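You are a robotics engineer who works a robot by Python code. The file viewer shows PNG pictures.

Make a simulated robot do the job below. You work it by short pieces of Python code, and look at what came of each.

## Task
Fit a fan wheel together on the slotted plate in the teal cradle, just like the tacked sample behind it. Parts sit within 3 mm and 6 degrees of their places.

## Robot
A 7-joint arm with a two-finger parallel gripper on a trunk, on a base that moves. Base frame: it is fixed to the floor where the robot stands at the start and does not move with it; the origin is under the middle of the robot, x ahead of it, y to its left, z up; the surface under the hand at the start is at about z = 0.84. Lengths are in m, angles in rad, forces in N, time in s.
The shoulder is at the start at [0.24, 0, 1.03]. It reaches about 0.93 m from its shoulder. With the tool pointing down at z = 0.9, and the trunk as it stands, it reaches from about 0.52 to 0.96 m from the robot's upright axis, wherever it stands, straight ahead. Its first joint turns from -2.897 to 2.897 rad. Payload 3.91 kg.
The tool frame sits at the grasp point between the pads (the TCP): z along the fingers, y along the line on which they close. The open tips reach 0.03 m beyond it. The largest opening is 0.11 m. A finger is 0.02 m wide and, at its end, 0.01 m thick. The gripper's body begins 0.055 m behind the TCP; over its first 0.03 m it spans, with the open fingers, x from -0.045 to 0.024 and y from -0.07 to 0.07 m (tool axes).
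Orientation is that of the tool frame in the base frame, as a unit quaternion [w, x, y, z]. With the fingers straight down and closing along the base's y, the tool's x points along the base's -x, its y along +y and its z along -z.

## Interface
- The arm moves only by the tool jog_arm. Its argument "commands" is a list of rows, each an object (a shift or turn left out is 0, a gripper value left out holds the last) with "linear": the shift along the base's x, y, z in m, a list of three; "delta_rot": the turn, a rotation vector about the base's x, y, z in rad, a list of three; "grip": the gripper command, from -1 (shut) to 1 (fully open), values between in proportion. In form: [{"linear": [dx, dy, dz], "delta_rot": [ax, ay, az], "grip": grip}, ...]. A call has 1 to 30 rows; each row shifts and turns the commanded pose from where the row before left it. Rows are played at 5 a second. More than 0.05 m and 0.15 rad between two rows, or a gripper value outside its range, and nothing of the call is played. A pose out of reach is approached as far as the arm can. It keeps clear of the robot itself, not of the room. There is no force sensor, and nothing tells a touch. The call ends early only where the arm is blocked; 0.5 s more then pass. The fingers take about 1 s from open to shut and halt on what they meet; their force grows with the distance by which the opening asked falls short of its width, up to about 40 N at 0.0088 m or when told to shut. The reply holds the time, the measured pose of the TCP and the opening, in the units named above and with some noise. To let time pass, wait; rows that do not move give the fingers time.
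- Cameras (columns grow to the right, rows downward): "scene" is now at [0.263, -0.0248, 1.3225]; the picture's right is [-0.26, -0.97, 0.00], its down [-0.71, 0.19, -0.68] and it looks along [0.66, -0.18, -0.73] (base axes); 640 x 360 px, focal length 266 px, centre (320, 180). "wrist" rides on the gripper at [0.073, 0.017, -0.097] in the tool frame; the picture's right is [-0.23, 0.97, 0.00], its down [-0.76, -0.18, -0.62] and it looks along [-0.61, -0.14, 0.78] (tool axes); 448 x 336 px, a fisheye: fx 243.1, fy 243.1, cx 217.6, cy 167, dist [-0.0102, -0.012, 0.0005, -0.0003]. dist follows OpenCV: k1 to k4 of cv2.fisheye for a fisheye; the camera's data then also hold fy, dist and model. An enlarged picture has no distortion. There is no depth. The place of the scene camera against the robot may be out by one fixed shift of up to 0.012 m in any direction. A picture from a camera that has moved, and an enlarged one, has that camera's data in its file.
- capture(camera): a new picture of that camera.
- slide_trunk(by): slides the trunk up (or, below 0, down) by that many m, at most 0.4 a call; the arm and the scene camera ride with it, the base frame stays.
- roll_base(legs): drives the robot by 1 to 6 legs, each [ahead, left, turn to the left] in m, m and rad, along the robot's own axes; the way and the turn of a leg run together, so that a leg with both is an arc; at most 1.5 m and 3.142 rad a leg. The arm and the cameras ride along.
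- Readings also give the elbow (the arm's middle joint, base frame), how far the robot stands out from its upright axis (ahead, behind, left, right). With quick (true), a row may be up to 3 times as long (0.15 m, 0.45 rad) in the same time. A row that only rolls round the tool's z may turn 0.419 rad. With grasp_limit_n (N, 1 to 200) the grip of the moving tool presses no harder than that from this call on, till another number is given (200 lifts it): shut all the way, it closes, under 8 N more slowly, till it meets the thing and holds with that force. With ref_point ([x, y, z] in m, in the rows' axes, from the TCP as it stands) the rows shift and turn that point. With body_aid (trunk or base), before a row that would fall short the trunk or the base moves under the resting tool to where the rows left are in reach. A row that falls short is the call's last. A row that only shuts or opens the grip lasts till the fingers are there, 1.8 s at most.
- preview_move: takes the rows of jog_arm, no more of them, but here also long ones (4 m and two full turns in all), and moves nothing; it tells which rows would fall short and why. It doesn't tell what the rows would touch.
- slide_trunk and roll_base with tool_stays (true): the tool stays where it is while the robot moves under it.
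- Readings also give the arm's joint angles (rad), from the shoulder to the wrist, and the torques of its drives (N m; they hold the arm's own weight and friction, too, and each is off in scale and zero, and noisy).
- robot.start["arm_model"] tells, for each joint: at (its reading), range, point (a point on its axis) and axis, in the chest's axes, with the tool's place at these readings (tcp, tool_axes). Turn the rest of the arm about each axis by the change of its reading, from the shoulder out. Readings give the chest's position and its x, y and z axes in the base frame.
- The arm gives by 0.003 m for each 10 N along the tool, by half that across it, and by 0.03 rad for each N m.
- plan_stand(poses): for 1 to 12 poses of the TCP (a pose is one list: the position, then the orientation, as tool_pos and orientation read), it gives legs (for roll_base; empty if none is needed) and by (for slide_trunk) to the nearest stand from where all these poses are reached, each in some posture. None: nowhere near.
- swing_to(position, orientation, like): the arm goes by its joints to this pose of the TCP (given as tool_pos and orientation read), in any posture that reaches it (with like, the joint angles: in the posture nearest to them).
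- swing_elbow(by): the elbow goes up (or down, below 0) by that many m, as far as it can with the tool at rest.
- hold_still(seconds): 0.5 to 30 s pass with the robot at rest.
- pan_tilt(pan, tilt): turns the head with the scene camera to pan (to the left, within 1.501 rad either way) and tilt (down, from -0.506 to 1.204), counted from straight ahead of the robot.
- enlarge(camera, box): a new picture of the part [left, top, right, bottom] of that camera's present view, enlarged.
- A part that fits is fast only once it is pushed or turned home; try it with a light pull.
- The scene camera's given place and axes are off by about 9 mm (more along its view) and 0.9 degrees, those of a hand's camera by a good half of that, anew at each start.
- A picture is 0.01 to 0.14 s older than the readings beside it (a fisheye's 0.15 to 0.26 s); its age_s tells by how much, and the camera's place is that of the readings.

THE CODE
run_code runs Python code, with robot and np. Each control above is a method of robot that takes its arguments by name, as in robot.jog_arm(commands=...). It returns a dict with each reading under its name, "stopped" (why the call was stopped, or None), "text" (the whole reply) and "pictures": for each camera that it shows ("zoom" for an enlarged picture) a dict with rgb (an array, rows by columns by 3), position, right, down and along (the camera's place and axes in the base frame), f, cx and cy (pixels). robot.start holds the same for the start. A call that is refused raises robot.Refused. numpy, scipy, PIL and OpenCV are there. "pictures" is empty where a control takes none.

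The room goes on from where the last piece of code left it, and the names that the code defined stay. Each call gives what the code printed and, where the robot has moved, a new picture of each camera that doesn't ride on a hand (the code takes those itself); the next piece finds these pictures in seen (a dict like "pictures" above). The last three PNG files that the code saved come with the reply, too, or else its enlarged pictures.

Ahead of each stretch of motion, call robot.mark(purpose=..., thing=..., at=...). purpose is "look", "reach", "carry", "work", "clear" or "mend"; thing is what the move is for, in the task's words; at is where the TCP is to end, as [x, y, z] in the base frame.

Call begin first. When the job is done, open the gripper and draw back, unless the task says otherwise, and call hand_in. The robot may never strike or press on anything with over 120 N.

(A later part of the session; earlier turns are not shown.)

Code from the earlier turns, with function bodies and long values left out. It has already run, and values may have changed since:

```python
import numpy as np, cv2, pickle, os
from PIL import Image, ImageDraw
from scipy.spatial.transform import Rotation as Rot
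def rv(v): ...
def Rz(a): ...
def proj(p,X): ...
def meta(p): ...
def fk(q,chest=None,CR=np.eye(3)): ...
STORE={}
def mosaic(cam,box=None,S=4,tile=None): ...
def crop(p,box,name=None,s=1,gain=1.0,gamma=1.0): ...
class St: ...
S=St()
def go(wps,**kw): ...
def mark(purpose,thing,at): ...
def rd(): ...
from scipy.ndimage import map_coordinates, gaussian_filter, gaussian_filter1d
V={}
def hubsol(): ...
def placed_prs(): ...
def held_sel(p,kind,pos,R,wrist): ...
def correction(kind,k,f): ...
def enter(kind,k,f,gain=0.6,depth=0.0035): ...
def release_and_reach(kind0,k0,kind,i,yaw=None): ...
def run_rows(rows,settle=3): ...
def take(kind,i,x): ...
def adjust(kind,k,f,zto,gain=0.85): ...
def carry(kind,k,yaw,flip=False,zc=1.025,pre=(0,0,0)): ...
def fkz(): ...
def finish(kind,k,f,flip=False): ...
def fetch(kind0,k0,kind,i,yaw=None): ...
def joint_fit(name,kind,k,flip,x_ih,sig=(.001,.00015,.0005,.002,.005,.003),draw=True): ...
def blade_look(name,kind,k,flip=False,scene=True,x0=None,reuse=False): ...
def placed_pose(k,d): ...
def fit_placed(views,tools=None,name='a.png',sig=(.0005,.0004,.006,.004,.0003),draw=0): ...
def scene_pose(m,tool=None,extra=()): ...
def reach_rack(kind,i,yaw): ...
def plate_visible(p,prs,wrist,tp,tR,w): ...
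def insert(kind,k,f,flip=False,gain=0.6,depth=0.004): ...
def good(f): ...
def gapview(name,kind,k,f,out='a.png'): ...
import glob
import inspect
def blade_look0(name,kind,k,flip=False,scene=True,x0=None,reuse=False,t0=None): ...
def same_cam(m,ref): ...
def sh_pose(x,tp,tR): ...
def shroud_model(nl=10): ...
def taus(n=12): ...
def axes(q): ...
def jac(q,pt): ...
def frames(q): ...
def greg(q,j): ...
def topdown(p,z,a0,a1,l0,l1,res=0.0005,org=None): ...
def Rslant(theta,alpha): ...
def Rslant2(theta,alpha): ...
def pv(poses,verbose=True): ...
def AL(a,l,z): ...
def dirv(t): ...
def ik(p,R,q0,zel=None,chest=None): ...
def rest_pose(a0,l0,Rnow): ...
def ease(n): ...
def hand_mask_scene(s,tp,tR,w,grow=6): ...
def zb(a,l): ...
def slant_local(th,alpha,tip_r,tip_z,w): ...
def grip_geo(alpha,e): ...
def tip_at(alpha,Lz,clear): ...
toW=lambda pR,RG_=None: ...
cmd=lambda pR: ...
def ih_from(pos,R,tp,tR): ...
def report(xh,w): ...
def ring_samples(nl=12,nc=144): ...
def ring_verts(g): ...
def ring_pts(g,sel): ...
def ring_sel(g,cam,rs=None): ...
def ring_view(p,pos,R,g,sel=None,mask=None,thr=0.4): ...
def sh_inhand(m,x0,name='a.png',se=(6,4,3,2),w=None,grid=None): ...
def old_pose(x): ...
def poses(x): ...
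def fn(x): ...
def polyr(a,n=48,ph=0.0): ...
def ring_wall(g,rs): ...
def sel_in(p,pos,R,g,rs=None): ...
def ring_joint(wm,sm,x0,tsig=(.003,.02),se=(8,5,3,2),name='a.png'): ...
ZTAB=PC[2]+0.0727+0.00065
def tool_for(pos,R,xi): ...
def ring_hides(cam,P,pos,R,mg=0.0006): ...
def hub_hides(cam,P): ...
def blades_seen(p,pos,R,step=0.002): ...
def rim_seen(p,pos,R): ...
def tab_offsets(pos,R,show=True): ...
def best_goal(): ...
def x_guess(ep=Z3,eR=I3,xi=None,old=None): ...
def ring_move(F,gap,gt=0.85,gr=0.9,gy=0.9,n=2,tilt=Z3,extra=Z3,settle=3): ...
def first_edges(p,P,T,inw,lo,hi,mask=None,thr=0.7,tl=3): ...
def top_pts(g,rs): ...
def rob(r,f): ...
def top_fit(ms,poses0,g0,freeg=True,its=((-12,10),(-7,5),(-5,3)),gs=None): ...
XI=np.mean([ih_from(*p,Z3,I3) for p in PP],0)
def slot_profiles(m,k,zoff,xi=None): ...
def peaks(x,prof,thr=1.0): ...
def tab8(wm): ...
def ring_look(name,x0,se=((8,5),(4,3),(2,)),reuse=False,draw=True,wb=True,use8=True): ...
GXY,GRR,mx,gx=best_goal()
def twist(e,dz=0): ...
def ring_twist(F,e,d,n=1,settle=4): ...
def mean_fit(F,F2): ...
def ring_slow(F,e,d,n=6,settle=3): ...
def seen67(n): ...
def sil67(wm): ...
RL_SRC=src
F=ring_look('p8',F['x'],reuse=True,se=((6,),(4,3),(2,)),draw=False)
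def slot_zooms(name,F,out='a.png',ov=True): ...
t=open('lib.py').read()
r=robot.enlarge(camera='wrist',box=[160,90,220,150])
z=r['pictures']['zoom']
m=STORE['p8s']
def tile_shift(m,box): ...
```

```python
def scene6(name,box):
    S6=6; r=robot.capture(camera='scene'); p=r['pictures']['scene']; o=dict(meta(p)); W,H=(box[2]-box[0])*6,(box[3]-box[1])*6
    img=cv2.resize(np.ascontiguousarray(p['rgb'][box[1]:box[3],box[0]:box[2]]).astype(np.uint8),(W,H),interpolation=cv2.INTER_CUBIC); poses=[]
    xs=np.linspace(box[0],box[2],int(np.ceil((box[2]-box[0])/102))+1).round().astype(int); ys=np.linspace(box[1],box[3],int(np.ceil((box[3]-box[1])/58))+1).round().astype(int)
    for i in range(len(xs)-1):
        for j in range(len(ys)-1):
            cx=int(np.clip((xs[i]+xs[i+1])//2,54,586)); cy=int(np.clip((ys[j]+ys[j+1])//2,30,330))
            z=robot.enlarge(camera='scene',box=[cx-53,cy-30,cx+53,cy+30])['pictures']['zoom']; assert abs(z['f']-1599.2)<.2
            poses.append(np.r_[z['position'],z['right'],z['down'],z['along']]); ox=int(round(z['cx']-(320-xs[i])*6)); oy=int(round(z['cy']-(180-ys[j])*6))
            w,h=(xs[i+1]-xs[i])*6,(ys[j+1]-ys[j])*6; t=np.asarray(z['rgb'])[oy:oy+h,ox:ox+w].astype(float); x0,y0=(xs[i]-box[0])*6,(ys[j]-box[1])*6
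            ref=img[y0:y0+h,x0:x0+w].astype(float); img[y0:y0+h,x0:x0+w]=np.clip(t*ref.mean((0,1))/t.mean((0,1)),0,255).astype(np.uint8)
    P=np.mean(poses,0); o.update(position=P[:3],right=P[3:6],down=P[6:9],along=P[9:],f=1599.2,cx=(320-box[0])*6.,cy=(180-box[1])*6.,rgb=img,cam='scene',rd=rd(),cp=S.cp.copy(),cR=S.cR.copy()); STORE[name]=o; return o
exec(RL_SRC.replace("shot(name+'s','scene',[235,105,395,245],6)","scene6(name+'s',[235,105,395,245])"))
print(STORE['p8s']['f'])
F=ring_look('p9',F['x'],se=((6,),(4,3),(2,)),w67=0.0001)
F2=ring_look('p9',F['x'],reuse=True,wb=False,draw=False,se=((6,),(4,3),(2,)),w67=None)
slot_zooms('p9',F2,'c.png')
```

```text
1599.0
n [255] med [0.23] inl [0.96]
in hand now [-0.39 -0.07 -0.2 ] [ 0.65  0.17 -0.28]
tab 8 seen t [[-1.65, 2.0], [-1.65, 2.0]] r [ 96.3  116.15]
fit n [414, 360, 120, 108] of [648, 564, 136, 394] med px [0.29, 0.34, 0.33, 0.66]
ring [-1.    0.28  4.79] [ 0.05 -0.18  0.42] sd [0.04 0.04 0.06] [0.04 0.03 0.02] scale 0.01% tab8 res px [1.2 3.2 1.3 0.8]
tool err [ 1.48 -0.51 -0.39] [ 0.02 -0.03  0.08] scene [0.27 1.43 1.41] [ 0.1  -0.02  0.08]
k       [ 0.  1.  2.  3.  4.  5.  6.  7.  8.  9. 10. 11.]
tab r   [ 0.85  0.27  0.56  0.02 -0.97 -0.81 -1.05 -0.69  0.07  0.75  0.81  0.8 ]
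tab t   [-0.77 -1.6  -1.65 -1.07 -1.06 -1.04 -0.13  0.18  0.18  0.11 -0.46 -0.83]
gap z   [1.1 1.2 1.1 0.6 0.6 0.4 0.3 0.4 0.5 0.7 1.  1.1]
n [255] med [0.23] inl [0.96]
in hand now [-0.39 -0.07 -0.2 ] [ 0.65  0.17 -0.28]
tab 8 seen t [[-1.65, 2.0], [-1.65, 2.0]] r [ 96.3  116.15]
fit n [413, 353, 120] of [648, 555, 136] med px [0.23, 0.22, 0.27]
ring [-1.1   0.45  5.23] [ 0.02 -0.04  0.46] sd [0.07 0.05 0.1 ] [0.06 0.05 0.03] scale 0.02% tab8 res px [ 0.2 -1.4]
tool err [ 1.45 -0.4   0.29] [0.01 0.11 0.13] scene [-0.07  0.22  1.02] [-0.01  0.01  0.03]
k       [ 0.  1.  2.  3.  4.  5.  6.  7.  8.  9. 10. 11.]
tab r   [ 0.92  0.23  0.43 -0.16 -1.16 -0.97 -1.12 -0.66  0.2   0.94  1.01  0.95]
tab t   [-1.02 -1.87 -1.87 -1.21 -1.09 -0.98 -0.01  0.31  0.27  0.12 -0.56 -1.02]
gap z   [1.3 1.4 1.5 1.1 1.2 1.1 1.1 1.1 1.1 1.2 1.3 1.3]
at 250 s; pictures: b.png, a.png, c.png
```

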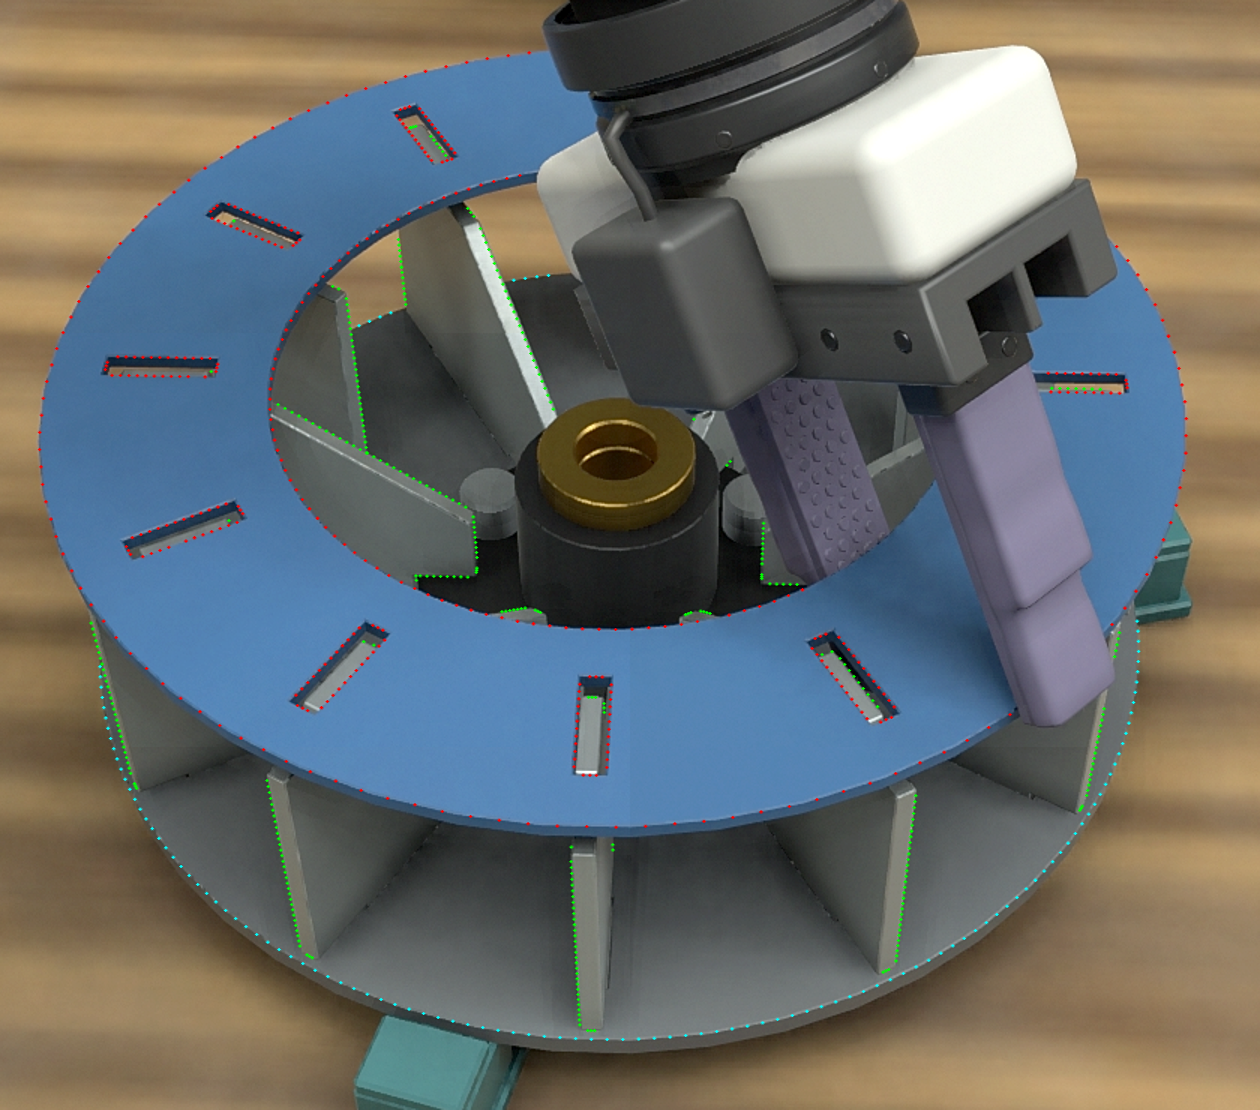

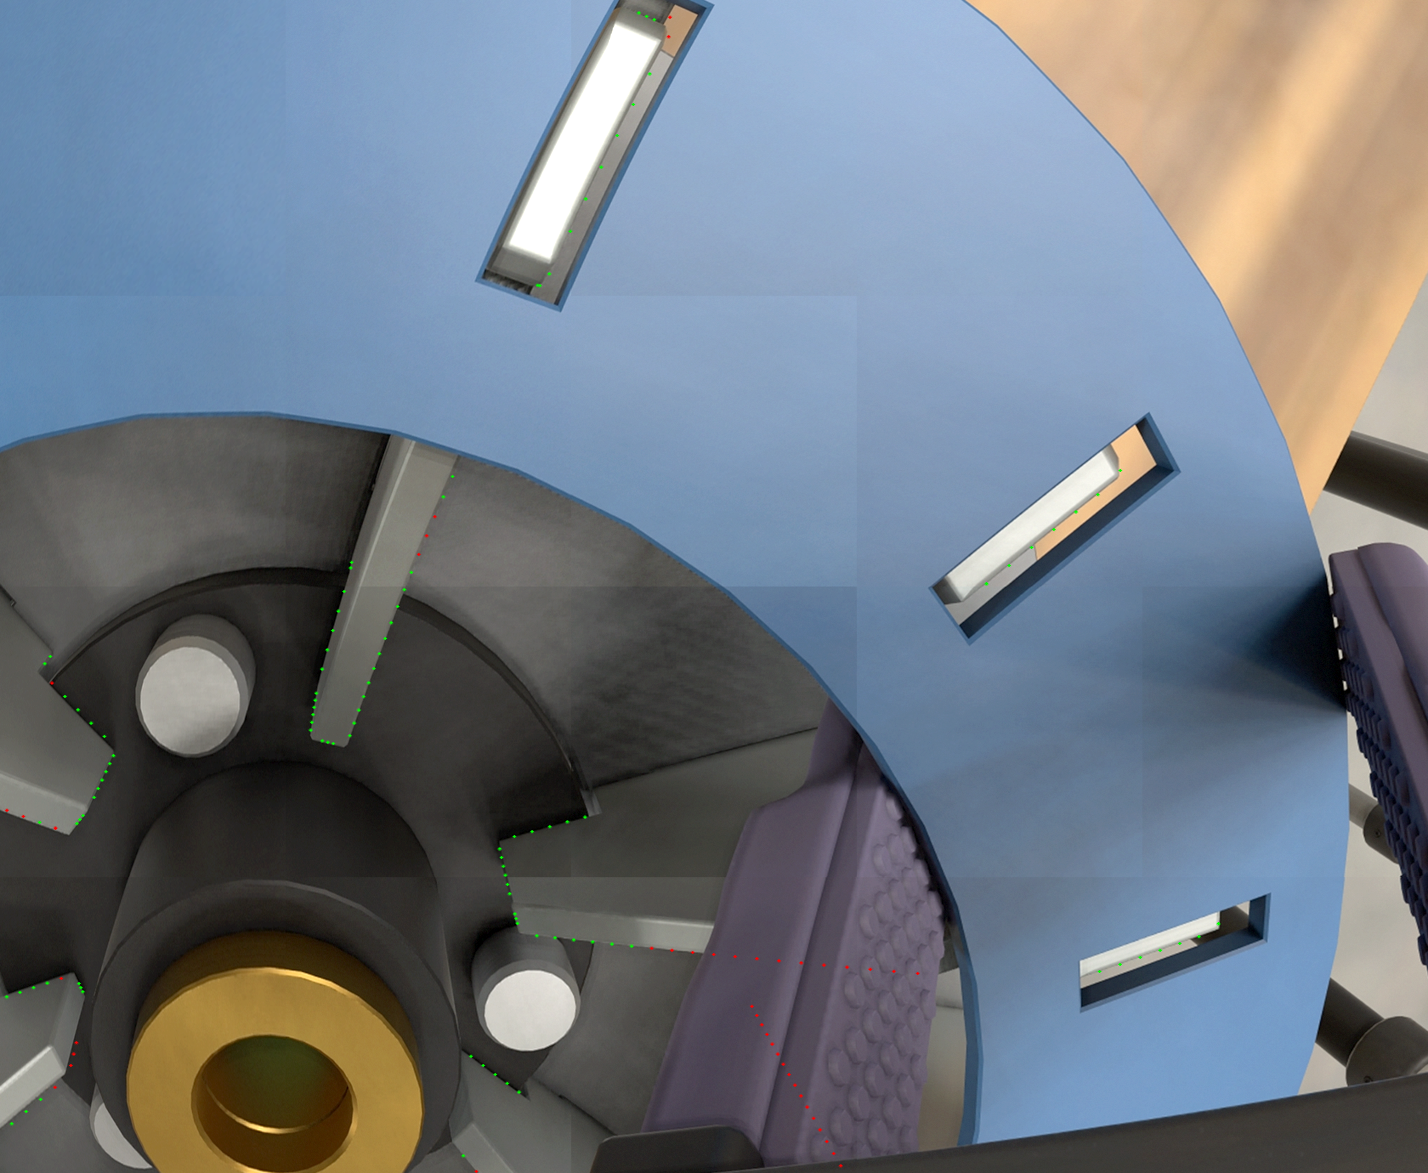

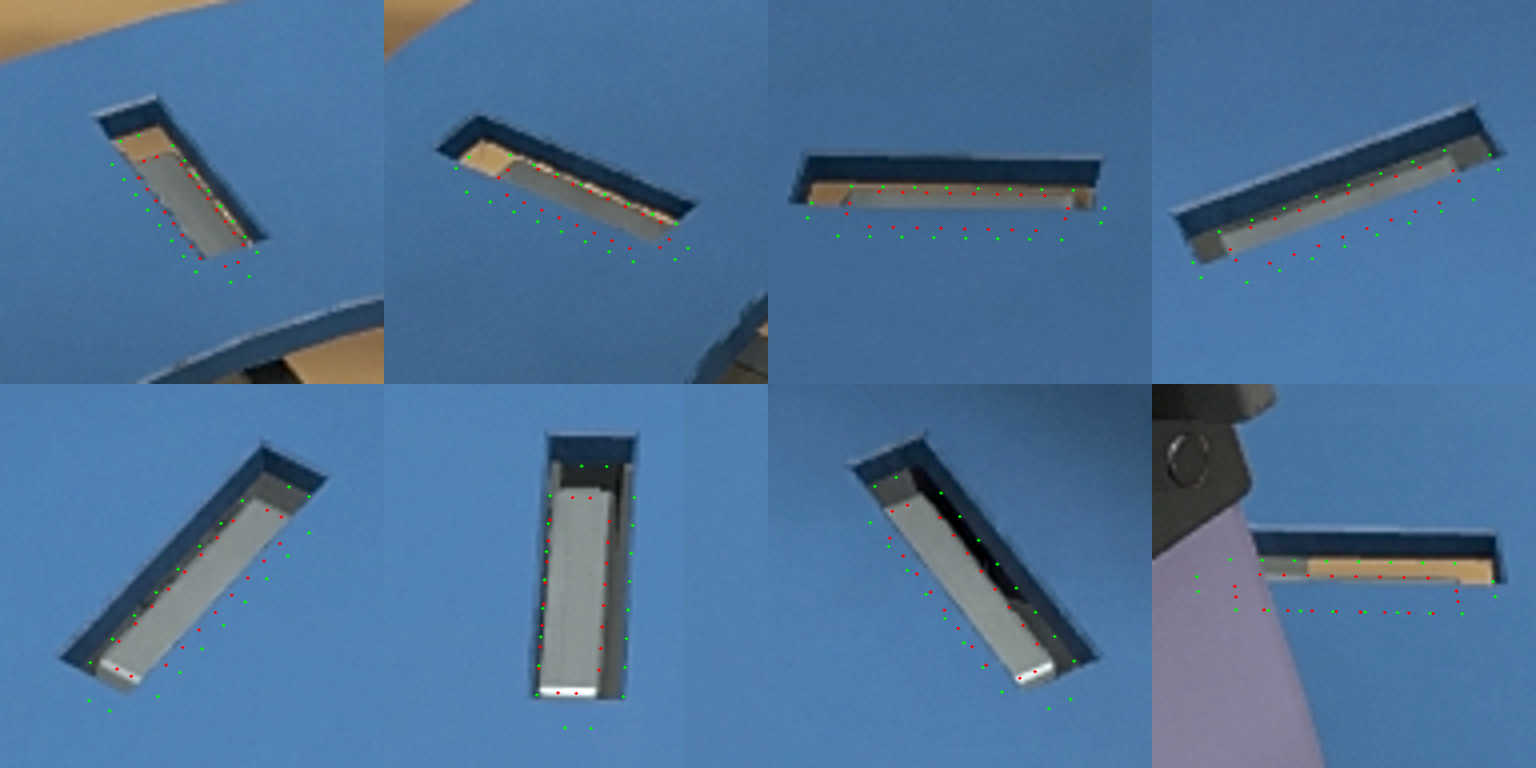

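```python
def scene_profile(name,F,k,r0=0.101,r1=0.112):
    s=V[name+'s']; Rk=F['R']@Rz((k-6)*np.pi/6); rr=np.linspace(r0,r1,40); tt=np.arange(-0.006,0.006,0.00005); A,B=np.meshgrid(rr,tt)
    uv=proj(s,np.c_[A.ravel(),B.ravel(),0*A.ravel()]@Rk.T+F['pos']); g=s['rgb'].astype(float)
    im=np.stack([map_coordinates(g[...,c],[uv[:,1]-.5,uv[:,0]-.5],order=3) for c in range(3)],-1).reshape(A.shape+(3,)).mean(1)
    c=Rk.T@(np.array(s['position'])-F['pos']); return tt*1e3,im,c
import matplotlib; matplotlib.use('Agg')
import matplotlib.pyplot as plt
fig,ax=plt.subplots(2,4,figsize=(16,9))
for a,k in zip(ax.ravel(),(0,1,2,3,4,5,6,8)):
    tt,im,c=scene_profile('p9',F2,k,*( (0.107,0.113) if k in(0,8) else (0.100,0.109)))
    for j,col in enumerate('rgb'): a.plot(tt,im[:,j],col)
    sl=-c[1]/c[2]; sg=np.sign(sl); o=F2['off'][k]; t=o[1:3].mean()
    for v,ls in ((3.68,'k'),(-3.68,'k'),(sg*3.26-3.58*sl,'c'),(t+sg*2.08-(4+o[3])*sl,'m'),(t-sg*2.08-(4+o[3])*sl,'y')): a.axvline(v,color=ls,lw=.7)
    a.set_title('k=%d slope %.2f'%(k,sl)); a.set_xticks(np.arange(-6,6.1,1)); a.set_xlim(-6,6)
plt.tight_layout(); plt.savefig('a.png',dpi=95)
```

```text
Traceback (most recent call last):
  File "code146", line 6, in <module>
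    import matplotlib; matplotlib.use('Agg')
    ^^^^^^^^^^^^^^^^^
ModuleNotFoundError: No module named 'matplotlib'
at 250 s; pictures: none, as the robot has not moved
```

```python
def prof_plot(name,F,out='a.png'):
    ims=[]
    for k in (0,1,2,3,4,5,6,8):
        tt,im,c=scene_profile(name,F,k,*((0.107,0.113) if k in(0,8) else (0.100,0.109)))
        I=np.full((480,400,3),255,np.uint8); X=lambda t:int((t+5)*40)
        for t in range(-5,6): cv2.line(I,(X(t),460),(X(t),480),(0,0,0),1); cv2.putText(I,str(t),(X(t)+2,475),0,.4,(0,0,0))
        sl=-c[1]/c[2]; sg=np.sign(sl); o=F['off'][k]; t=o[1:3].mean()
        for v,col in ((3.68,(0,0,0)),(-3.68,(0,0,0)),(sg*3.26-3.58*sl,(0,200,200)),(t+sg*2.08-(4+o[3])*sl,(255,0,255)),(t-sg*2.08-(4+o[3])*sl,(200,200,0))): cv2.line(I,(X(v),60),(X(v),460),col,1)
        for j,col in enumerate(((255,0,0),(0,160,0),(0,0,255))): cv2.polylines(I,[np.c_[(tt+5)*40,460-im[:,j]*2.8].astype(np.int32)],False,col,1,cv2.LINE_AA)
        I[20:60]=cv2.resize(np.clip(im[None,20:220]*1.6,0,255).astype(np.uint8),(400,40)); cv2.putText(I,'k=%d slope %.2f'%(k,sl),(5,14),0,.5,(0,0,0)); ims.append(I)
    Image.fromarray(np.vstack([np.hstack(ims[:4]),np.hstack(ims[4:])])).save(out)
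ring_look('p9',F2['x'],reuse=True,wb=False,draw=False,se=((2,),),w67=None); prof_plot('p9',F2)
ims=[]
for k in (7,6):
    rr,tt,im=slot_profiles(STORE['p9w'],k,0.0); ims.append(cv2.resize(np.clip(im*1.5,0,255).astype(np.uint8),None,fx=2,fy=2))
Image.fromarray(np.vstack(ims)).save('b.png')
```

```text
n [255] med [0.23] inl [0.96]
in hand now [-0.39 -0.07 -0.2 ] [ 0.65  0.17 -0.28]
tab 8 seen t [[-1.65, 2.0], [-1.65, 2.0]] r [ 96.3  116.15]
fit n [413, 355, 120] of [648, 557, 136] med px [0.22, 0.22, 0.27]
ring [-1.08  0.45  5.21] [ 0.01 -0.03  0.45] sd [0.07 0.05 0.1 ] [0.06 0.05 0.03] scale 0.02% tab8 res px [ 0.2 -1.5]
tool err [ 1.46 -0.39  0.29] [-0.    0.11  0.12] scene [-0.07  0.23  1.03] [-0.01  0.01  0.03]
k       [ 0.  1.  2.  3.  4.  5.  6.  7.  8.  9. 10. 11.]
tab r   [ 0.91  0.22  0.43 -0.16 -1.15 -0.95 -1.1  -0.65  0.2   0.93  0.99  0.93]
tab t   [-1.   -1.84 -1.84 -1.17 -1.06 -0.96  0.    0.31  0.27  0.12 -0.55 -1.01]
gap z   [1.3 1.4 1.4 1.1 1.2 1.1 1.1 1.1 1.1 1.2 1.3 1.3]
camera in slot frame [75.8 53.6 97.8]
camera in slot frame [38.9 84.3 97.8]
at 250 s; pictures: a.png, b.png
```

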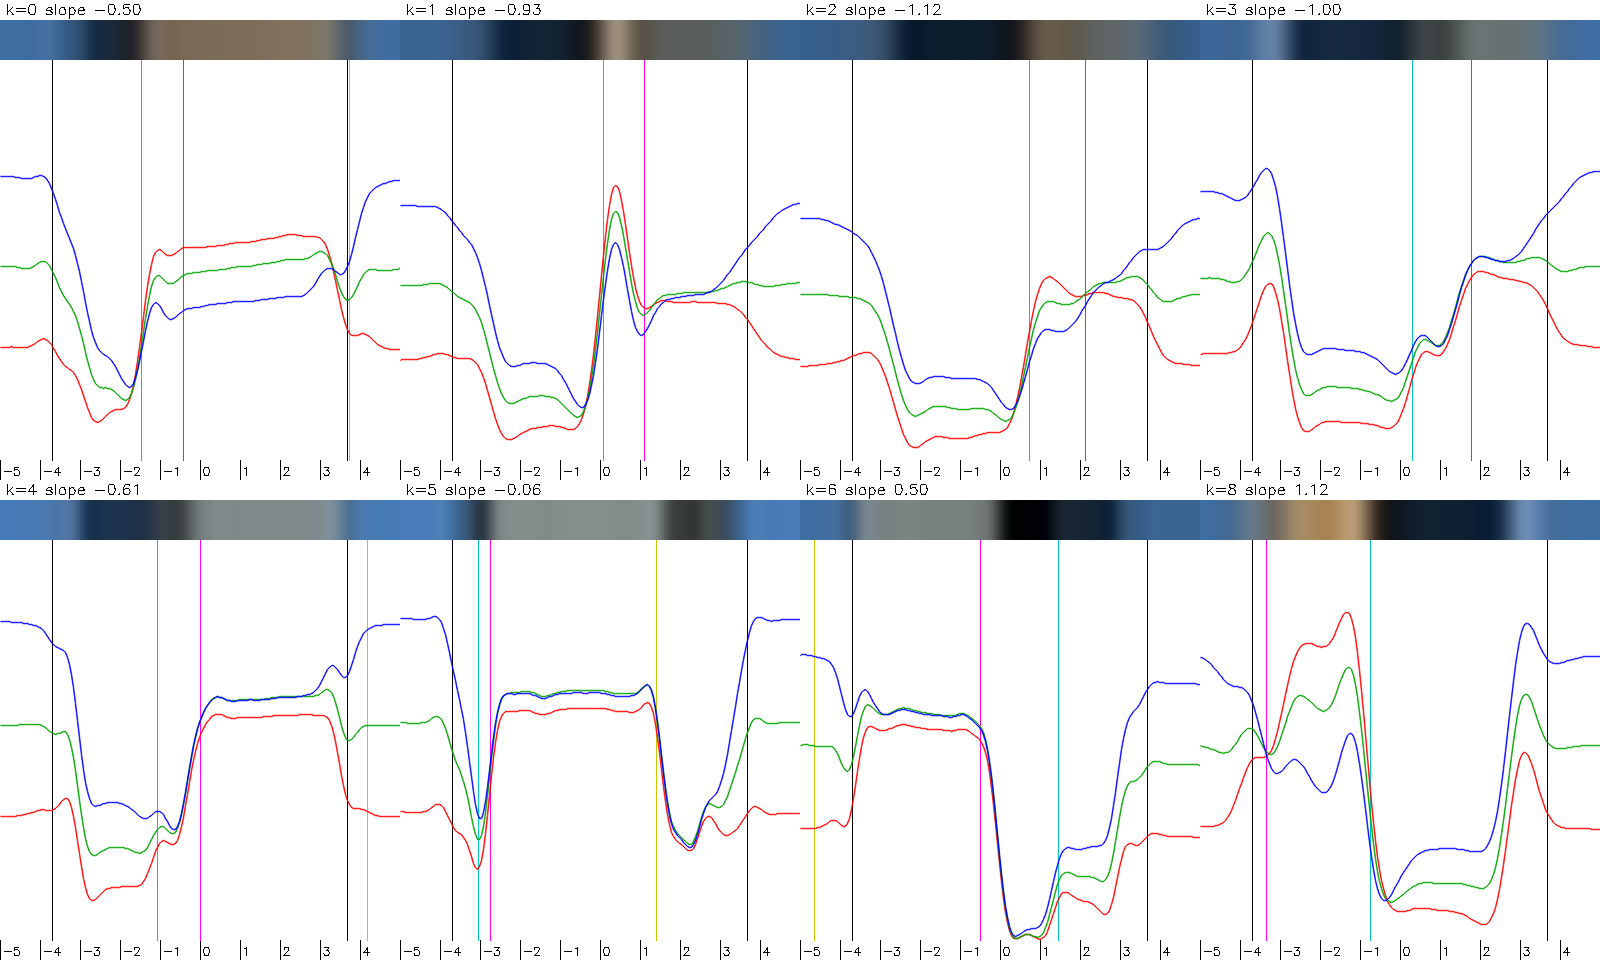

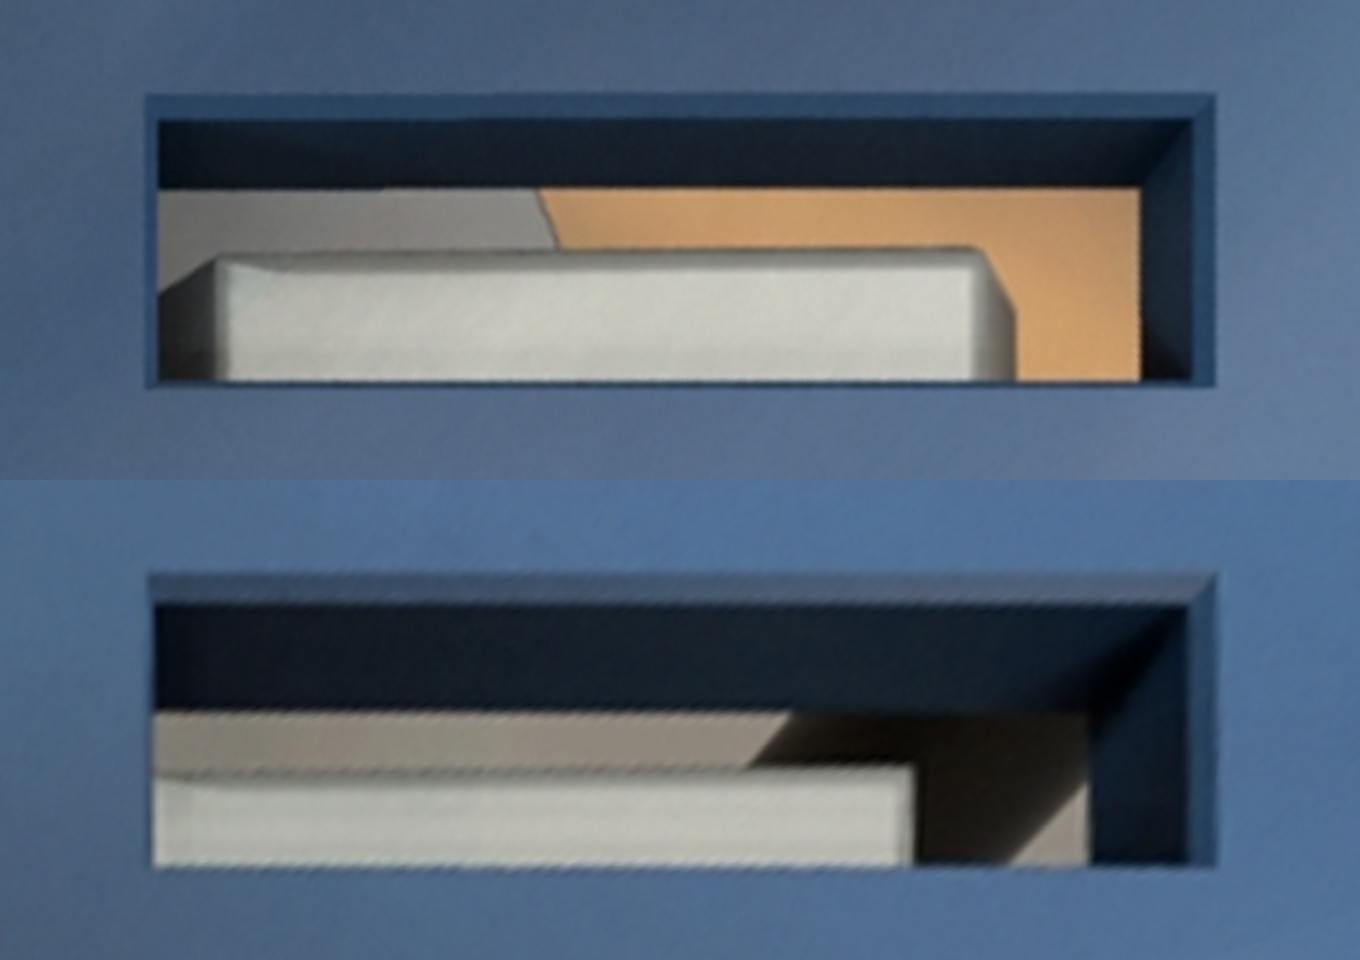

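```python
Fm=mean_fit(F,F2); Fm['pos'][2]-=0.0002; S.tp,S.tR=tool_for(Fm['pos'],Fm['R'],XI)
tab_offsets(Fm['pos'],Fm['R'])
q=np.array(S.q); J=jac(q,fk(q)[0]).T; Jp=np.linalg.pinv(J); Jc=jac(q,Fm['pos']-(S.tp-fk(q)[0])).T
dq=Jp@[0,0,-.001,0,0,0]; stuck=dq*[1,0,0,1,0,1,1]; dr=-Jc@stuck; print('drift per mm if play joints stick',(dr[:3]*1e3).round(2),np.degrees(dr[3:]).round(3))
def cmd_for(pos,R,F):
    tp,tR=tool_for(pos,R,XI); return S.cp+(tp-S.tp),tR@S.tR.T@S.cR
def aim(F,gap,pre=0.4):
    pos=np.r_[GXY-dr[:2]*pre,ZTAB+0.004+gap]; return pos,Rz(-dr[5]*pre)@GRR
pg_,Rg_=aim(Fm,0.0008)
eb=-(S.tR[:,1]*np.radians(0.5)+S.tR[:,2]*np.radians(-0.35)); pb_,Rb_=pg_+[0.0010,-0.0006,0.0015],rv(eb)@Rg_
tab_offsets(pb_,Rb_)
cg,cb=cmd_for(pg_,Rg_,Fm),cmd_for(pb_,Rb_,Fm)
for a,b in (((S.cp,S.cR),cb),(cb,cg)): print(np.degrees(Jp@np.r_[b[0]-a[0],Rot.from_matrix(b[1]@a[1].T).as_rotvec()]).round(2),((b[0]-a[0])*1e3).round(2))
```

```text
k       [ 0.  1.  2.  3.  4.  5.  6.  7.  8.  9. 10. 11.]
tab r   [ 0.89  0.25  0.5  -0.07 -1.07 -0.89 -1.08 -0.68  0.13  0.84  0.91  0.87]
tab t   [-0.9  -1.74 -1.76 -1.14 -1.07 -1.01 -0.07  0.24  0.23  0.11 -0.51 -0.92]
gap z   [1.  1.1 1.1 0.7 0.7 0.6 0.5 0.5 0.6 0.8 0.9 1. ]
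drift per mm if play joints stick [0.19 0.34 0.08] [0.061 0.023 0.026]
k       [ 0.  1.  2.  3.  4.  5.  6.  7.  8.  9. 10. 11.]
tab r   [-0.57 -0.34  0.93  1.26  0.81  1.04  0.36 -0.1  -0.3  -0.5  -0.97 -1.05]
tab t   [2.23 1.93 1.96 2.11 1.3  0.35 0.38 0.15 0.09 0.46 0.69 1.3 ]
gap z   [2.2 2.5 2.8 2.5 2.7 2.5 2.3 2.1 1.9 1.8 1.9 2. ]
[ 0.44  0.02 -0.05 -0.64 -0.25  0.97  0.74] [0.99 0.43 1.69]
[-0.3  -0.11  0.06  0.41  0.19 -0.64 -0.36] [-0.57 -0.21 -1.5 ]
at 250 s; pictures: none, as the robot has not moved
```

```python
old=(S.tp-S.cp,S.tR@S.cR.T)
mark('carry','blue cover ring',tool_for(np.r_[GXY,ZTAB+0.004-0.009],GRR,XI)[0])
go([dict(p=cb[0],R=cb[1],n=2),dict(n=1),dict(p=cg[0],R=cg[1],n=2),dict(n=5)])
x0=x_guess(old[0],old[1],XI,F2['x'])
F=ring_look('pa',x0,w67=0.00015)
F2=ring_look('pa',F['x'],reuse=True,wb=False,draw=False,se=((6,),(4,3),(2,)),w67=None)
print(sil67(STORE['paw'])); slot_zooms('pa',F2,'a.png'); prof_plot('pa',F2,'b.png')
```

```text
t 252.8 stop None pos [ 0.5746 -0.1649  0.9583] err_mm [ 1.5 -0.4  1.3] yaw 117.01 rot_err_deg [ 0.07 -0.1  -0.36] w 0.0456
   q [-0.754  1.829  1.461  1.972  0.747  1.501 -0.113] tau [  0.01  16.   -11.54  -3.81  -0.97  -0.25  -0.02] elbow [0.5168, 0.2135, 1.1235] chest [0.1412, -0.0004, 1.0287] base [-0.0024, 0.0004, 0.002]
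n [255] med [0.24] inl [0.96]
in hand now [-0.39 -0.07 -0.2 ] [ 0.65  0.16 -0.29]
tab 8 seen t [[-1.35, 2.35], [-1.55, 2.4]] r [ 96.15 116.35]
fit n [414, 361, 120, 98] of [648, 558, 136, 401] med px [0.22, 0.26, 0.28, 0.5]
ring [ 0.2  -0.16  4.81] [ 0.17  0.07 -0.41] sd [0.04 0.04 0.06] [0.04 0.03 0.02] scale 0.02% tab8 res px [2.5 1.4 1.7]
tool err [ 1.65  0.09 -0.27] [ 0.19  0.13 -0.33] scene [-0.03 -0.04  0.8 ] [-0.    0.02  0.05]
k       [ 0.  1.  2.  3.  4.  5.  6.  7.  8.  9. 10. 11.]
tab r   [-0.21 -0.31  0.62  0.7   0.15  0.45  0.01 -0.12  0.01  0.07 -0.3  -0.46]
tab t   [1.46 1.06 1.16 1.54 1.07 0.45 0.74 0.61 0.48 0.61 0.51 0.78]
gap z   [0.8 1.  1.2 1.  1.1 0.9 0.8 0.6 0.5 0.4 0.5 0.6]
n [255] med [0.24] inl [0.96]
in hand now [-0.39 -0.07 -0.2 ] [ 0.65  0.16 -0.29]
tab 8 seen t [[-1.35, 2.35], [-1.55, 2.4]] r [ 96.15 116.35]
fit n [413, 361, 121] of [648, 565, 137] med px [0.23, 0.23, 0.2]
ring [ 0.07 -0.03  5.14] [ 0.12  0.07 -0.37] sd [0.07 0.05 0.1 ] [0.06 0.05 0.03] scale -0.00% tab8 res px [ 0.  -0.1]
tool err [1.55 0.16 0.09] [ 0.15  0.1  -0.26] scene [-0.22 -0.09  0.57] [0.   0.03 0.01]
k       [ 0.  1.  2.  3.  4.  5.  6.  7.  8.  9. 10. 11.]
tab r   [-0.1  -0.29  0.54  0.55 -0.03  0.28 -0.1  -0.13  0.09  0.22 -0.12 -0.29]
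tab t   [1.23 0.8  0.92 1.36 0.97 0.45 0.81 0.71 0.56 0.63 0.45 0.62]
gap z   [1.1 1.3 1.5 1.2 1.4 1.2 1.1 1.  0.9 0.9 0.9 1. ]
[(7, 0.1095, -0.0025)]
at 253 s; pictures: scene, a.png, b.png
```

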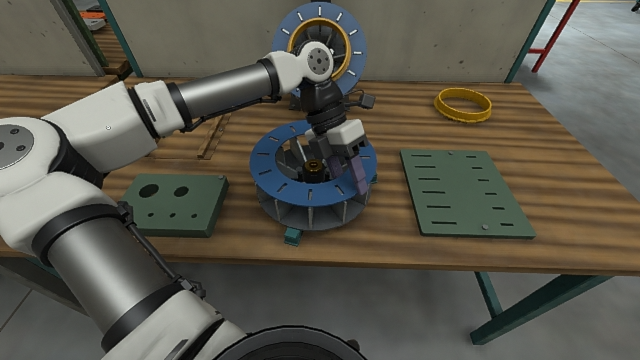

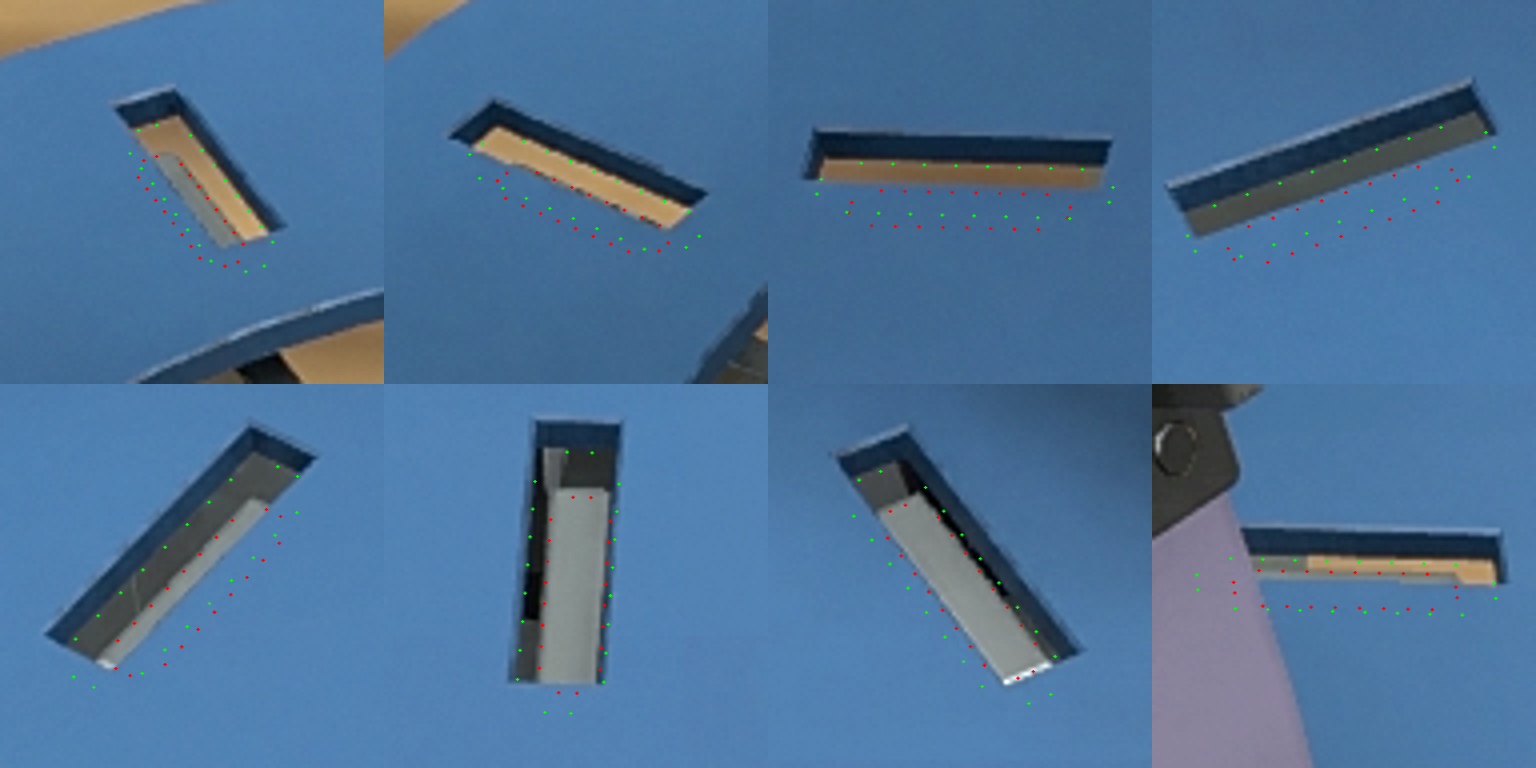

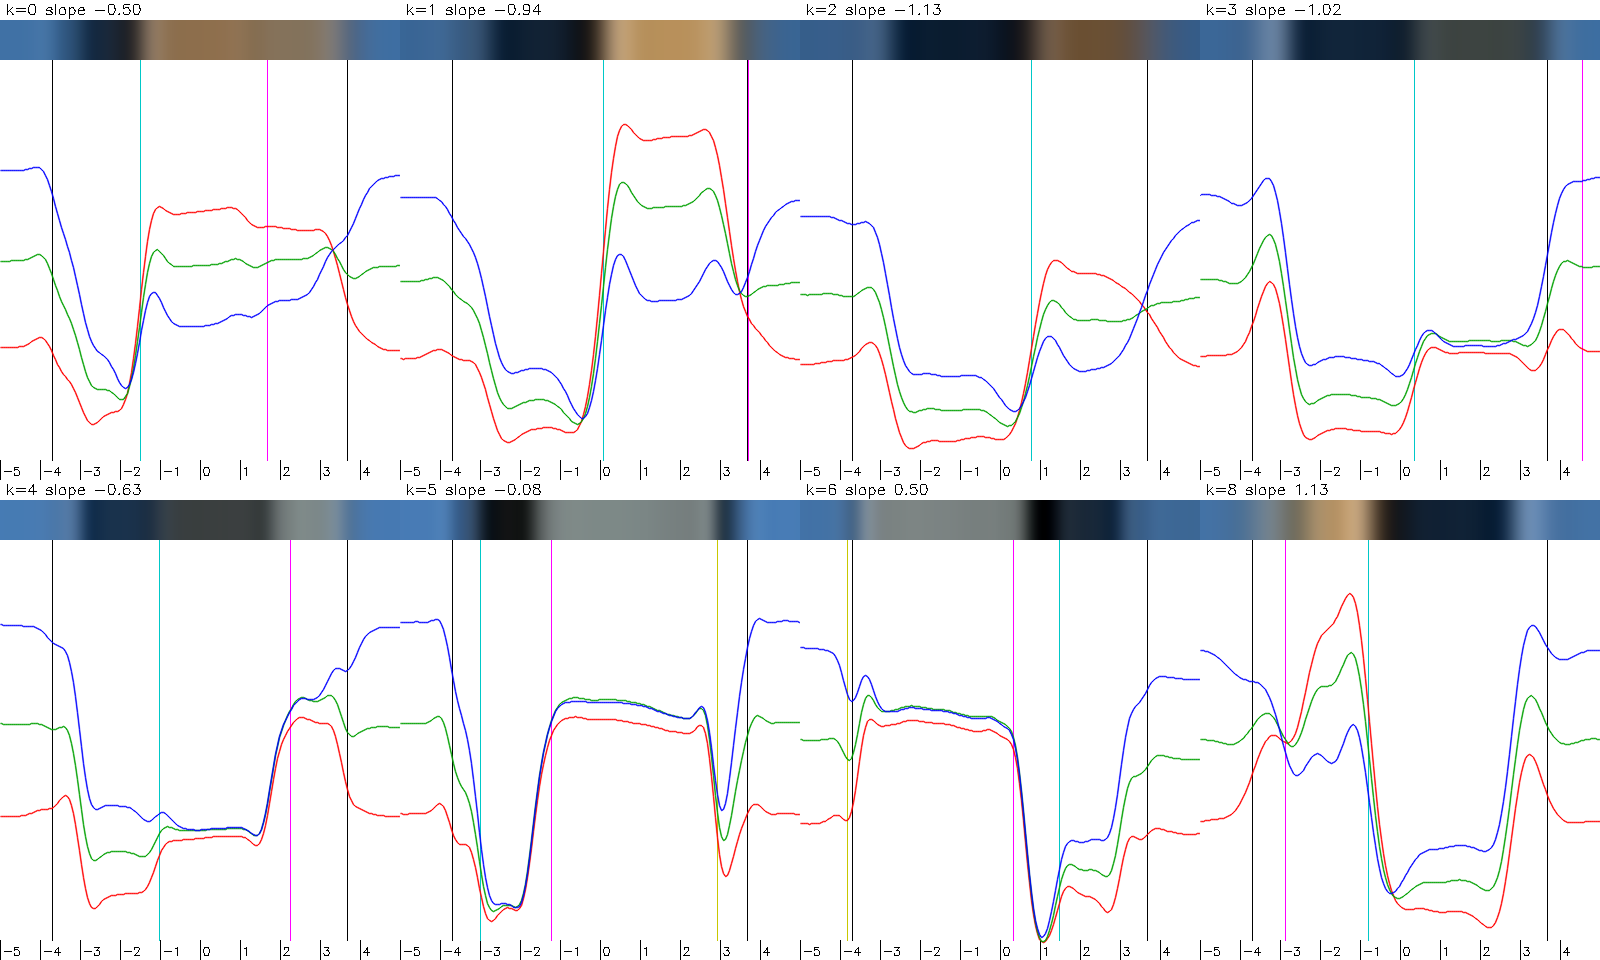

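```python
def ring_creep(F,e,d,n=9,settle=4):
    arm=S.tp-F['pos']; dp=d+rv(e)@arm-arm; old=(S.tp-S.cp,S.tR@S.cR.T); c0,R0=S.cp.copy(),S.cR.copy()
    q=np.array(S.q); print('joint cmd deg',np.degrees(np.linalg.pinv(jac(q,fk(q)[0]).T)@np.r_[dp,e]).round(2),(dp*1e3).round(2))
    v=np.ones(n); v[0]=.6; v[-1]=.3; v[-2]=.65; ss_=np.cumsum(v)/v.sum()
    go([dict(p=c0+dp*s_,R=rv(e*s_)@R0,n=1) for s_ in ss_]+[dict(n=settle)])
    return x_guess(old[0],old[1],XI,F['x'])
def look2(n,x0):
    F=ring_look(n,x0,w67=0.00015,draw=False); F2=ring_look(n,F['x'],reuse=True,wb=False,draw=False,se=((6,),(4,3),(2,)),w67=None)
    print(sil67(STORE[n+'w'])); slot_zooms(n,F2,'a.png'); crop(STORE[n+'w'],[500,0,1600,1250],'b.png',0.8,1.6,0.8); return F,F2
Fm=mean_fit(F,F2); dyaw=Rot.from_matrix(GRR@Fm['R'].T).as_rotvec(); print(np.degrees(dyaw))
x0=ring_creep(Fm,np.array([dyaw[0]*.5,dyaw[1]*.5,dyaw[2]*0.8]),np.r_[(GXY-Fm['pos'][:2])*0.8,0.0001])
F,F2=look2('pb',x0)
```

```text
[-0.1457 -0.0699  0.4358]
joint cmd deg [-0.1   0.02 -0.03  0.1  -0.   -0.26 -0.26] [-0.03 -0.37  0.11]
t 256.3 stop None pos [ 0.5749 -0.1651  0.9579] err_mm [ 1.8 -0.2  0.8] yaw 117.38 rot_err_deg [ 0.01 -0.13 -0.3 ] w 0.0456
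   q [-0.756  1.829  1.461  1.972  0.745  1.496 -0.115] tau [  0.71  16.05 -11.8   -3.38  -0.82  -0.14  -0.07] elbow [0.5192, 0.2124, 1.1226] chest [0.1412, -0.0004, 1.0285] base [-0.0024, 0.0004, 0.002]
n [255] med [0.23] inl [0.96]
in hand now [-0.39 -0.07 -0.2 ] [ 0.64  0.16 -0.3 ]
tab 8 seen t [[-2.0, 1.65], [-1.95, 1.7]] r [ 96.25 116.35]
fit n [415, 403, 121, 108] of [648, 607, 137, 412] med px [0.22, 0.25, 0.21, 0.73]
ring [0.19 0.02 4.12] [-0.14 -0.   -0.07] sd [0.04 0.04 0.06] [0.03 0.03 0.02] scale 0.01% tab8 res px [1.1 1.8 0.1]
tool err [ 1.93  0.16 -0.93] [-0.06  0.06 -0.36] scene [-0.15  0.92  1.08] [0.06 0.02 0.05]
k       [ 0.  1.  2.  3.  4.  5.  6.  7.  8.  9. 10. 11.]
tab r   [-0.23 -0.4   0.48  0.56  0.04  0.4   0.04 -0.02  0.15  0.22 -0.19 -0.41]
tab t   [ 0.68  0.32  0.48  0.94  0.53 -0.04  0.25  0.09 -0.11 -0.05 -0.22  0.01]
gap z   [ 0.1  0.1  0.  -0.3 -0.1 -0.   0.1  0.2  0.3  0.3  0.3  0.2]
n [255] med [0.23] inl [0.96]
in hand now [-0.39 -0.07 -0.2 ] [ 0.64  0.16 -0.3 ]
tab 8 seen t [[-2.0, 1.65], [-1.95, 1.7]] r [ 96.25 116.35]
fit n [415, 396, 121] of [648, 598, 137] med px [0.21, 0.2, 0.22]
ring [0.03 0.11 4.4 ] [-0.11  0.12 -0.02] sd [0.07 0.05 0.1 ] [0.06 0.05 0.03] scale 0.02% tab8 res px [ 0.2 -1.3]
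tool err [ 1.84  0.16 -0.48] [-0.01  0.19 -0.29] scene [-0.2   0.2   0.92] [-0.01  0.03  0.01]
k       [ 0.  1.  2.  3.  4.  5.  6.  7.  8.  9. 10. 11.]
tab r   [-0.09 -0.34  0.44  0.43 -0.15  0.21 -0.11 -0.08  0.19  0.35 -0.   -0.22]
tab t   [ 0.46  0.04  0.19  0.7   0.38 -0.1   0.29  0.18 -0.01 -0.   -0.25 -0.13]
gap z   [0.1 0.2 0.3 0.1 0.4 0.5 0.6 0.6 0.6 0.5 0.4 0.3]
[(7, 0.1095, -0.0030499999999999998)]
at 256 s; pictures: scene, a.png, b.png
```

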